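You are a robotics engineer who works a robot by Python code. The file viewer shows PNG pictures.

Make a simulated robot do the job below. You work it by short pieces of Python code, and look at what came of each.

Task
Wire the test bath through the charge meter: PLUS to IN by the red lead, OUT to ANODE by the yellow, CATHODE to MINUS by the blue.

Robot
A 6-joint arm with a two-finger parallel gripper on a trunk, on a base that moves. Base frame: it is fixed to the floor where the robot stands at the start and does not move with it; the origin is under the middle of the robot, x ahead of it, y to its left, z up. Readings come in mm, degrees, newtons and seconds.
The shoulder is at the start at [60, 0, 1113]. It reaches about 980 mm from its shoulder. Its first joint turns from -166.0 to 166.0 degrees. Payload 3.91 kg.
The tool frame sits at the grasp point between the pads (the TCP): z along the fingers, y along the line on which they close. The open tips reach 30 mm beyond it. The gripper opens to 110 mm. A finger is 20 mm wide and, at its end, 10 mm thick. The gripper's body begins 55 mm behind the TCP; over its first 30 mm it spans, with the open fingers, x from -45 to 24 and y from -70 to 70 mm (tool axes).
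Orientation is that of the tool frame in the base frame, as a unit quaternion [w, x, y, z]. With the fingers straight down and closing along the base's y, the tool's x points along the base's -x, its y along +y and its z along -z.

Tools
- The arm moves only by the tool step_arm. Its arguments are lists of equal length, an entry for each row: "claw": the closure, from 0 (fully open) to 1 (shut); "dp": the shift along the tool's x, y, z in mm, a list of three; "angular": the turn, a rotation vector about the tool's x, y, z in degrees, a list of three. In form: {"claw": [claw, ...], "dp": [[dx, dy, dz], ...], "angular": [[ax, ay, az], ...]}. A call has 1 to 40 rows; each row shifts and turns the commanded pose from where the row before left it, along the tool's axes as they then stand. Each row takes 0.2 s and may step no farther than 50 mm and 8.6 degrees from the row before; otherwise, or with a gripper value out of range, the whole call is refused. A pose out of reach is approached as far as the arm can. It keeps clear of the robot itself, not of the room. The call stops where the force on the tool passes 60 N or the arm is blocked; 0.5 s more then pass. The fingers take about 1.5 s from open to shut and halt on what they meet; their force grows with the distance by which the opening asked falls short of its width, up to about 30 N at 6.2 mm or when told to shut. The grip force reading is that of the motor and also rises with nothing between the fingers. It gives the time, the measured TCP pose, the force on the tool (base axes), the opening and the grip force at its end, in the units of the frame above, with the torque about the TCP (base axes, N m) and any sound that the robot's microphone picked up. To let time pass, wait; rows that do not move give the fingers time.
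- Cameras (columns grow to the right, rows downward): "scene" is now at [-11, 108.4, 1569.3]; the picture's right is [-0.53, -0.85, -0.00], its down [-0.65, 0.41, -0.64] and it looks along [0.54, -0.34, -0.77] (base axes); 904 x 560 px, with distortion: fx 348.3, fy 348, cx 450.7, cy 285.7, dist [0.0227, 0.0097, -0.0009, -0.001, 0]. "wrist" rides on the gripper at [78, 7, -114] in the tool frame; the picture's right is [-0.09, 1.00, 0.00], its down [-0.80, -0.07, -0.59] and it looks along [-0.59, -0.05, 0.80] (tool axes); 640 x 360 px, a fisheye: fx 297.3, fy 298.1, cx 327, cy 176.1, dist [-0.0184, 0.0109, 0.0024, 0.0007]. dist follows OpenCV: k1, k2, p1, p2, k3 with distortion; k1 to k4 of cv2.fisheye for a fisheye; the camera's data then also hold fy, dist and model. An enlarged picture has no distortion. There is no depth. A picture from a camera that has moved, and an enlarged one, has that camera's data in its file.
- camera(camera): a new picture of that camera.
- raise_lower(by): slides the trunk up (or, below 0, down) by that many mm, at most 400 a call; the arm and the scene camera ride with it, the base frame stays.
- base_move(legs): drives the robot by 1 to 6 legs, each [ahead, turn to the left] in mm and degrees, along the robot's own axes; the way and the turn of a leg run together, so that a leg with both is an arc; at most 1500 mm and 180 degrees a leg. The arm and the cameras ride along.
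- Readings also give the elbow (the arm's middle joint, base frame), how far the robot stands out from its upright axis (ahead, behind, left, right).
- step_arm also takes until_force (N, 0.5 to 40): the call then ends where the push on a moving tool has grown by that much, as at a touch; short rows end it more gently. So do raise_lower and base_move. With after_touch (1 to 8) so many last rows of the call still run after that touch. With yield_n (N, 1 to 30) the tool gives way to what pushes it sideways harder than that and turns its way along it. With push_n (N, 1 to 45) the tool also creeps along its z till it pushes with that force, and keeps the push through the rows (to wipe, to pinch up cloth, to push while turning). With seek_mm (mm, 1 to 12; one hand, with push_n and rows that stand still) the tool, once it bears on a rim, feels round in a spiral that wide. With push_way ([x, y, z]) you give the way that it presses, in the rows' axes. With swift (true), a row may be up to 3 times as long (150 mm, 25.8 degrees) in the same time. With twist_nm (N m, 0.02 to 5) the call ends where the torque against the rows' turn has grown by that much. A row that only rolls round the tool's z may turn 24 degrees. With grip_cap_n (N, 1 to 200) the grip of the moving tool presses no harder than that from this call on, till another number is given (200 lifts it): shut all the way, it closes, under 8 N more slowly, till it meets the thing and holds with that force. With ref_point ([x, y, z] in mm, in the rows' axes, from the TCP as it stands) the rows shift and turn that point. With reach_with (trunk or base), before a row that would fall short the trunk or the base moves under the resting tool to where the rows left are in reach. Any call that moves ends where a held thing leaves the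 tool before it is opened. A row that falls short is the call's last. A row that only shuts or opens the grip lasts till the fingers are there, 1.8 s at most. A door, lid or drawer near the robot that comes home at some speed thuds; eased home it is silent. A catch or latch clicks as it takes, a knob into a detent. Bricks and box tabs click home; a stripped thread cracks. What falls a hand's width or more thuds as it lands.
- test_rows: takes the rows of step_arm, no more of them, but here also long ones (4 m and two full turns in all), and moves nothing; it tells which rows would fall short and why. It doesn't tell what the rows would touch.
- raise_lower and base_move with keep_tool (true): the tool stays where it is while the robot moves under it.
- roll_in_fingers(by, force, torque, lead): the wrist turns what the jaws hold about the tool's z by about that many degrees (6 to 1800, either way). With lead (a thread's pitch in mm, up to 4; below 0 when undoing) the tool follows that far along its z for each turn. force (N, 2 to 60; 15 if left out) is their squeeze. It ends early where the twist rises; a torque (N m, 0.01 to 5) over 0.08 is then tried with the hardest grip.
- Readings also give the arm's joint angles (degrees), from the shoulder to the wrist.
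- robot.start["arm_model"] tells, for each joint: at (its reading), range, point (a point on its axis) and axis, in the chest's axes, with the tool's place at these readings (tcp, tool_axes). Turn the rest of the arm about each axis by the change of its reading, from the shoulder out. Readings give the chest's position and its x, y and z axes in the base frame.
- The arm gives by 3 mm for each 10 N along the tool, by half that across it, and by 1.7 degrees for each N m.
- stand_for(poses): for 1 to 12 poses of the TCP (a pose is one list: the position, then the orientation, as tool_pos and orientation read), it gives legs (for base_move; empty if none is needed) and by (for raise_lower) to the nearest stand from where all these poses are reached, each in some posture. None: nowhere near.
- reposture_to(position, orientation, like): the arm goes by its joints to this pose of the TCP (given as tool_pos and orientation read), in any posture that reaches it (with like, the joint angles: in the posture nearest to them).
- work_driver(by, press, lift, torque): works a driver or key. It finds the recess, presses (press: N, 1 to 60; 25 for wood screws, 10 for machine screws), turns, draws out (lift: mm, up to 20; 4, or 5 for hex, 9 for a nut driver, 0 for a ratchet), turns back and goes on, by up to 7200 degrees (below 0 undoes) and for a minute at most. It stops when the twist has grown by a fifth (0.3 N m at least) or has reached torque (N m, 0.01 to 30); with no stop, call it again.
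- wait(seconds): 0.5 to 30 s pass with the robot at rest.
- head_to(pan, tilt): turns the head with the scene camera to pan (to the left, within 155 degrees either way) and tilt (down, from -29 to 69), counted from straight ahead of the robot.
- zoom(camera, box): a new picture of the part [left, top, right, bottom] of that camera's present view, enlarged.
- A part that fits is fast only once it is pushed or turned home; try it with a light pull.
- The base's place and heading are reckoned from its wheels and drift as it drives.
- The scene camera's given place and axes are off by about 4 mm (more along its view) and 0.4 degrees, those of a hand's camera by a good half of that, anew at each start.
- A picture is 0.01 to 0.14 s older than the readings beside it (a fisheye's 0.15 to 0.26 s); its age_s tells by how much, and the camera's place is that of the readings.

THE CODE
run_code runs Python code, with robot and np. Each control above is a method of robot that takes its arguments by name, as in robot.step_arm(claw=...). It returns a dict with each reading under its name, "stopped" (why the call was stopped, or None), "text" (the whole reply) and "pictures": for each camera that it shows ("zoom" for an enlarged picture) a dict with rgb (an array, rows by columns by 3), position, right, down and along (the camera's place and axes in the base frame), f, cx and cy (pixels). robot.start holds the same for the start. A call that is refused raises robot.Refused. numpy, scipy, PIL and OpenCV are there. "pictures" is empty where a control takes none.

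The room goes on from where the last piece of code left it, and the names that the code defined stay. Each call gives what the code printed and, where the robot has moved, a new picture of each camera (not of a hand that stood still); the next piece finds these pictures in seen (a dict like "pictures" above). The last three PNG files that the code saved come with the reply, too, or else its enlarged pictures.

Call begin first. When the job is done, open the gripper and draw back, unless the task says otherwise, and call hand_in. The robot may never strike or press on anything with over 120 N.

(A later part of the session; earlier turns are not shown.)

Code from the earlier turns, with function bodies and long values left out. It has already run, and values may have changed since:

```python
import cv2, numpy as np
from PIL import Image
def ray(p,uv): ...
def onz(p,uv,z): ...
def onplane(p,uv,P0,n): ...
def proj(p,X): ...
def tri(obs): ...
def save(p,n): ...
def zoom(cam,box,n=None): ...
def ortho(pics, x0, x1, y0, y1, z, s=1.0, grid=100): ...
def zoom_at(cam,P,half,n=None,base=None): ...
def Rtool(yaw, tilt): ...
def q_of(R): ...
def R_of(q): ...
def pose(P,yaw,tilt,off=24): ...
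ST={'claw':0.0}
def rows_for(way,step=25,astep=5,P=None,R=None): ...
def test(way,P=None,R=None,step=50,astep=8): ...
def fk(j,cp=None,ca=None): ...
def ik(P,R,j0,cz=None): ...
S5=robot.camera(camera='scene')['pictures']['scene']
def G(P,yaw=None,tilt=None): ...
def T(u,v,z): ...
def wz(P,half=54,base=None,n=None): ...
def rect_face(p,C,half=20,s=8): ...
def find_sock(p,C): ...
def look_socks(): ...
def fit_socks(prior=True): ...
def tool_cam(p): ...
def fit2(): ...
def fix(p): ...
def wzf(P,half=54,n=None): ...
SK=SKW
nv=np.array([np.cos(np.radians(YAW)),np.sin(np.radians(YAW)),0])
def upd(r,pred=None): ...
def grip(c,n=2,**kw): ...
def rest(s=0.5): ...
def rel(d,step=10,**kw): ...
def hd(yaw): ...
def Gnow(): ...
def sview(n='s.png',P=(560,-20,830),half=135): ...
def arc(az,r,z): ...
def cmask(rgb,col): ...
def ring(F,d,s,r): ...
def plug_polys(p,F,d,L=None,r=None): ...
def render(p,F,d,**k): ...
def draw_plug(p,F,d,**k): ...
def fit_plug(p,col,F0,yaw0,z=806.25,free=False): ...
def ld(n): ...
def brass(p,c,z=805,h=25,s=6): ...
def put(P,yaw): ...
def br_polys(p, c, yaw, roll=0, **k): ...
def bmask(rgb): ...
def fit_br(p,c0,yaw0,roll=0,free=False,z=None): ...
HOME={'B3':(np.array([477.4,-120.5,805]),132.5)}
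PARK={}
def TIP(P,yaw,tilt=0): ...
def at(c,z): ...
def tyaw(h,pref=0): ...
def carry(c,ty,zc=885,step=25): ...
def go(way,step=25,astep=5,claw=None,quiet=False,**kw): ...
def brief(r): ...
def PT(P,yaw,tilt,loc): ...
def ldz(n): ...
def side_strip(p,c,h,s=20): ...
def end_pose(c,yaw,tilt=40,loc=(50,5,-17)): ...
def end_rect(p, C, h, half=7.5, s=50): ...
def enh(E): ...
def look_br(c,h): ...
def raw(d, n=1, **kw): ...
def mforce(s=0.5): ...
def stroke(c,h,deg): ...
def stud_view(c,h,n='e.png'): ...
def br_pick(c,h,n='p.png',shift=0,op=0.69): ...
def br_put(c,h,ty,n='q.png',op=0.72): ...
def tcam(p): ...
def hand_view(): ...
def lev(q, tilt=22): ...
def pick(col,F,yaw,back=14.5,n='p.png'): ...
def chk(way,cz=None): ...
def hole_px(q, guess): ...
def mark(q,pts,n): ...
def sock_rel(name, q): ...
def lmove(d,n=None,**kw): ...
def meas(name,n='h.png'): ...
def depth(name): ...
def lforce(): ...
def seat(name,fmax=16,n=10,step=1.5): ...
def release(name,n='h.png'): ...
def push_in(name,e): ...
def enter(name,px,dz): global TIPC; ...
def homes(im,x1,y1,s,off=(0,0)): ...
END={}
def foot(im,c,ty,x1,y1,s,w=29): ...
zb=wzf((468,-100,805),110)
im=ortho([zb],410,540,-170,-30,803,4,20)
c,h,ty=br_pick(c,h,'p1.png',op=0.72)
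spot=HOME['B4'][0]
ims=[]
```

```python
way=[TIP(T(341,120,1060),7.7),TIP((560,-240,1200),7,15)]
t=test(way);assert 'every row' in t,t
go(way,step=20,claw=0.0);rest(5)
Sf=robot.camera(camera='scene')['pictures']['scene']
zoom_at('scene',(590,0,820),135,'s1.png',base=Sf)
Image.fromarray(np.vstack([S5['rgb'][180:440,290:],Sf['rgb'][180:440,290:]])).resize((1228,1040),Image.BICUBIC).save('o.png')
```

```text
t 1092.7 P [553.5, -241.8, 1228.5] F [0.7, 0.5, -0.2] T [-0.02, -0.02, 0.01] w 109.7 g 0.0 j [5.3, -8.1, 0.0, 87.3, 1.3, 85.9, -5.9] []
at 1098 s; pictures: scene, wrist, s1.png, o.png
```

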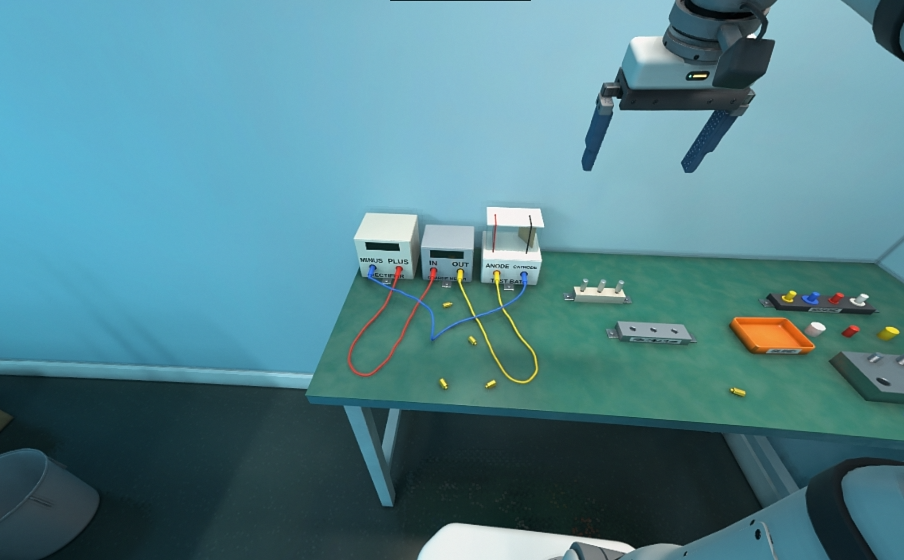

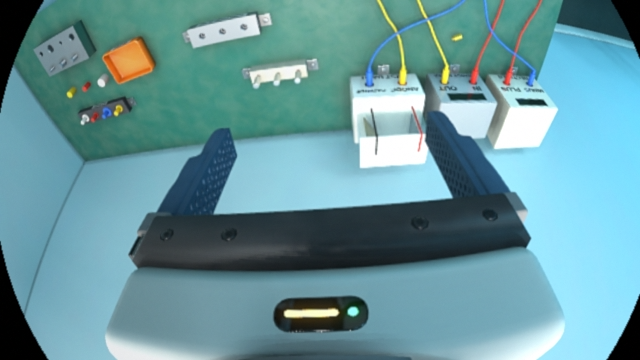

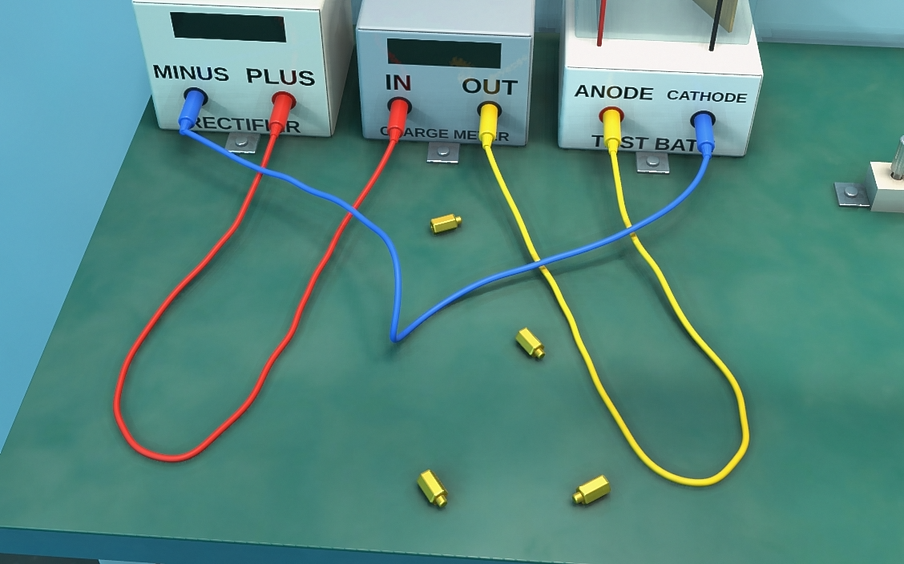

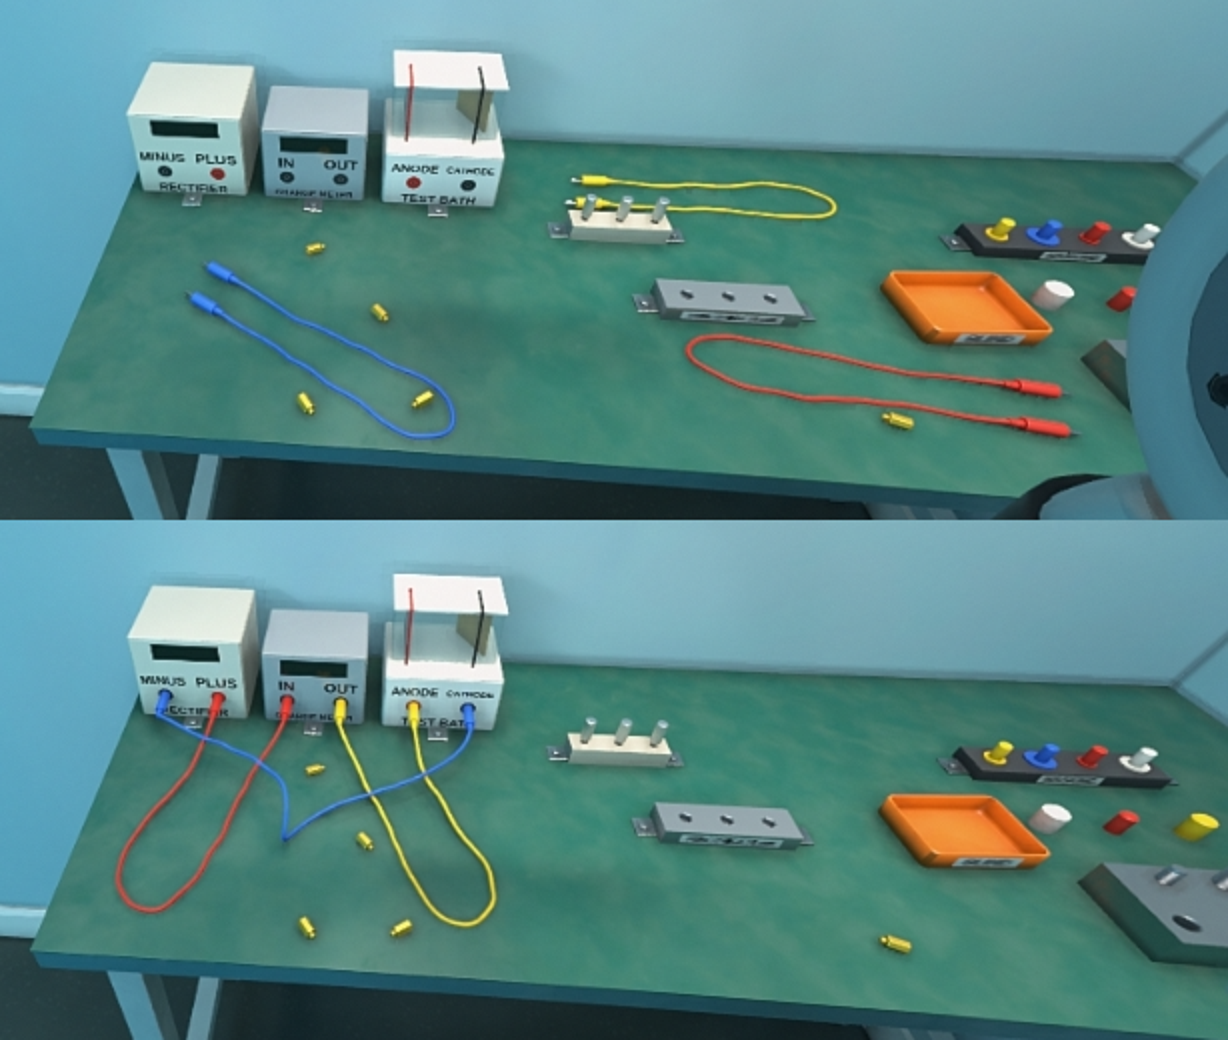

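Request:
hand_in()

```text
Handed in.
```

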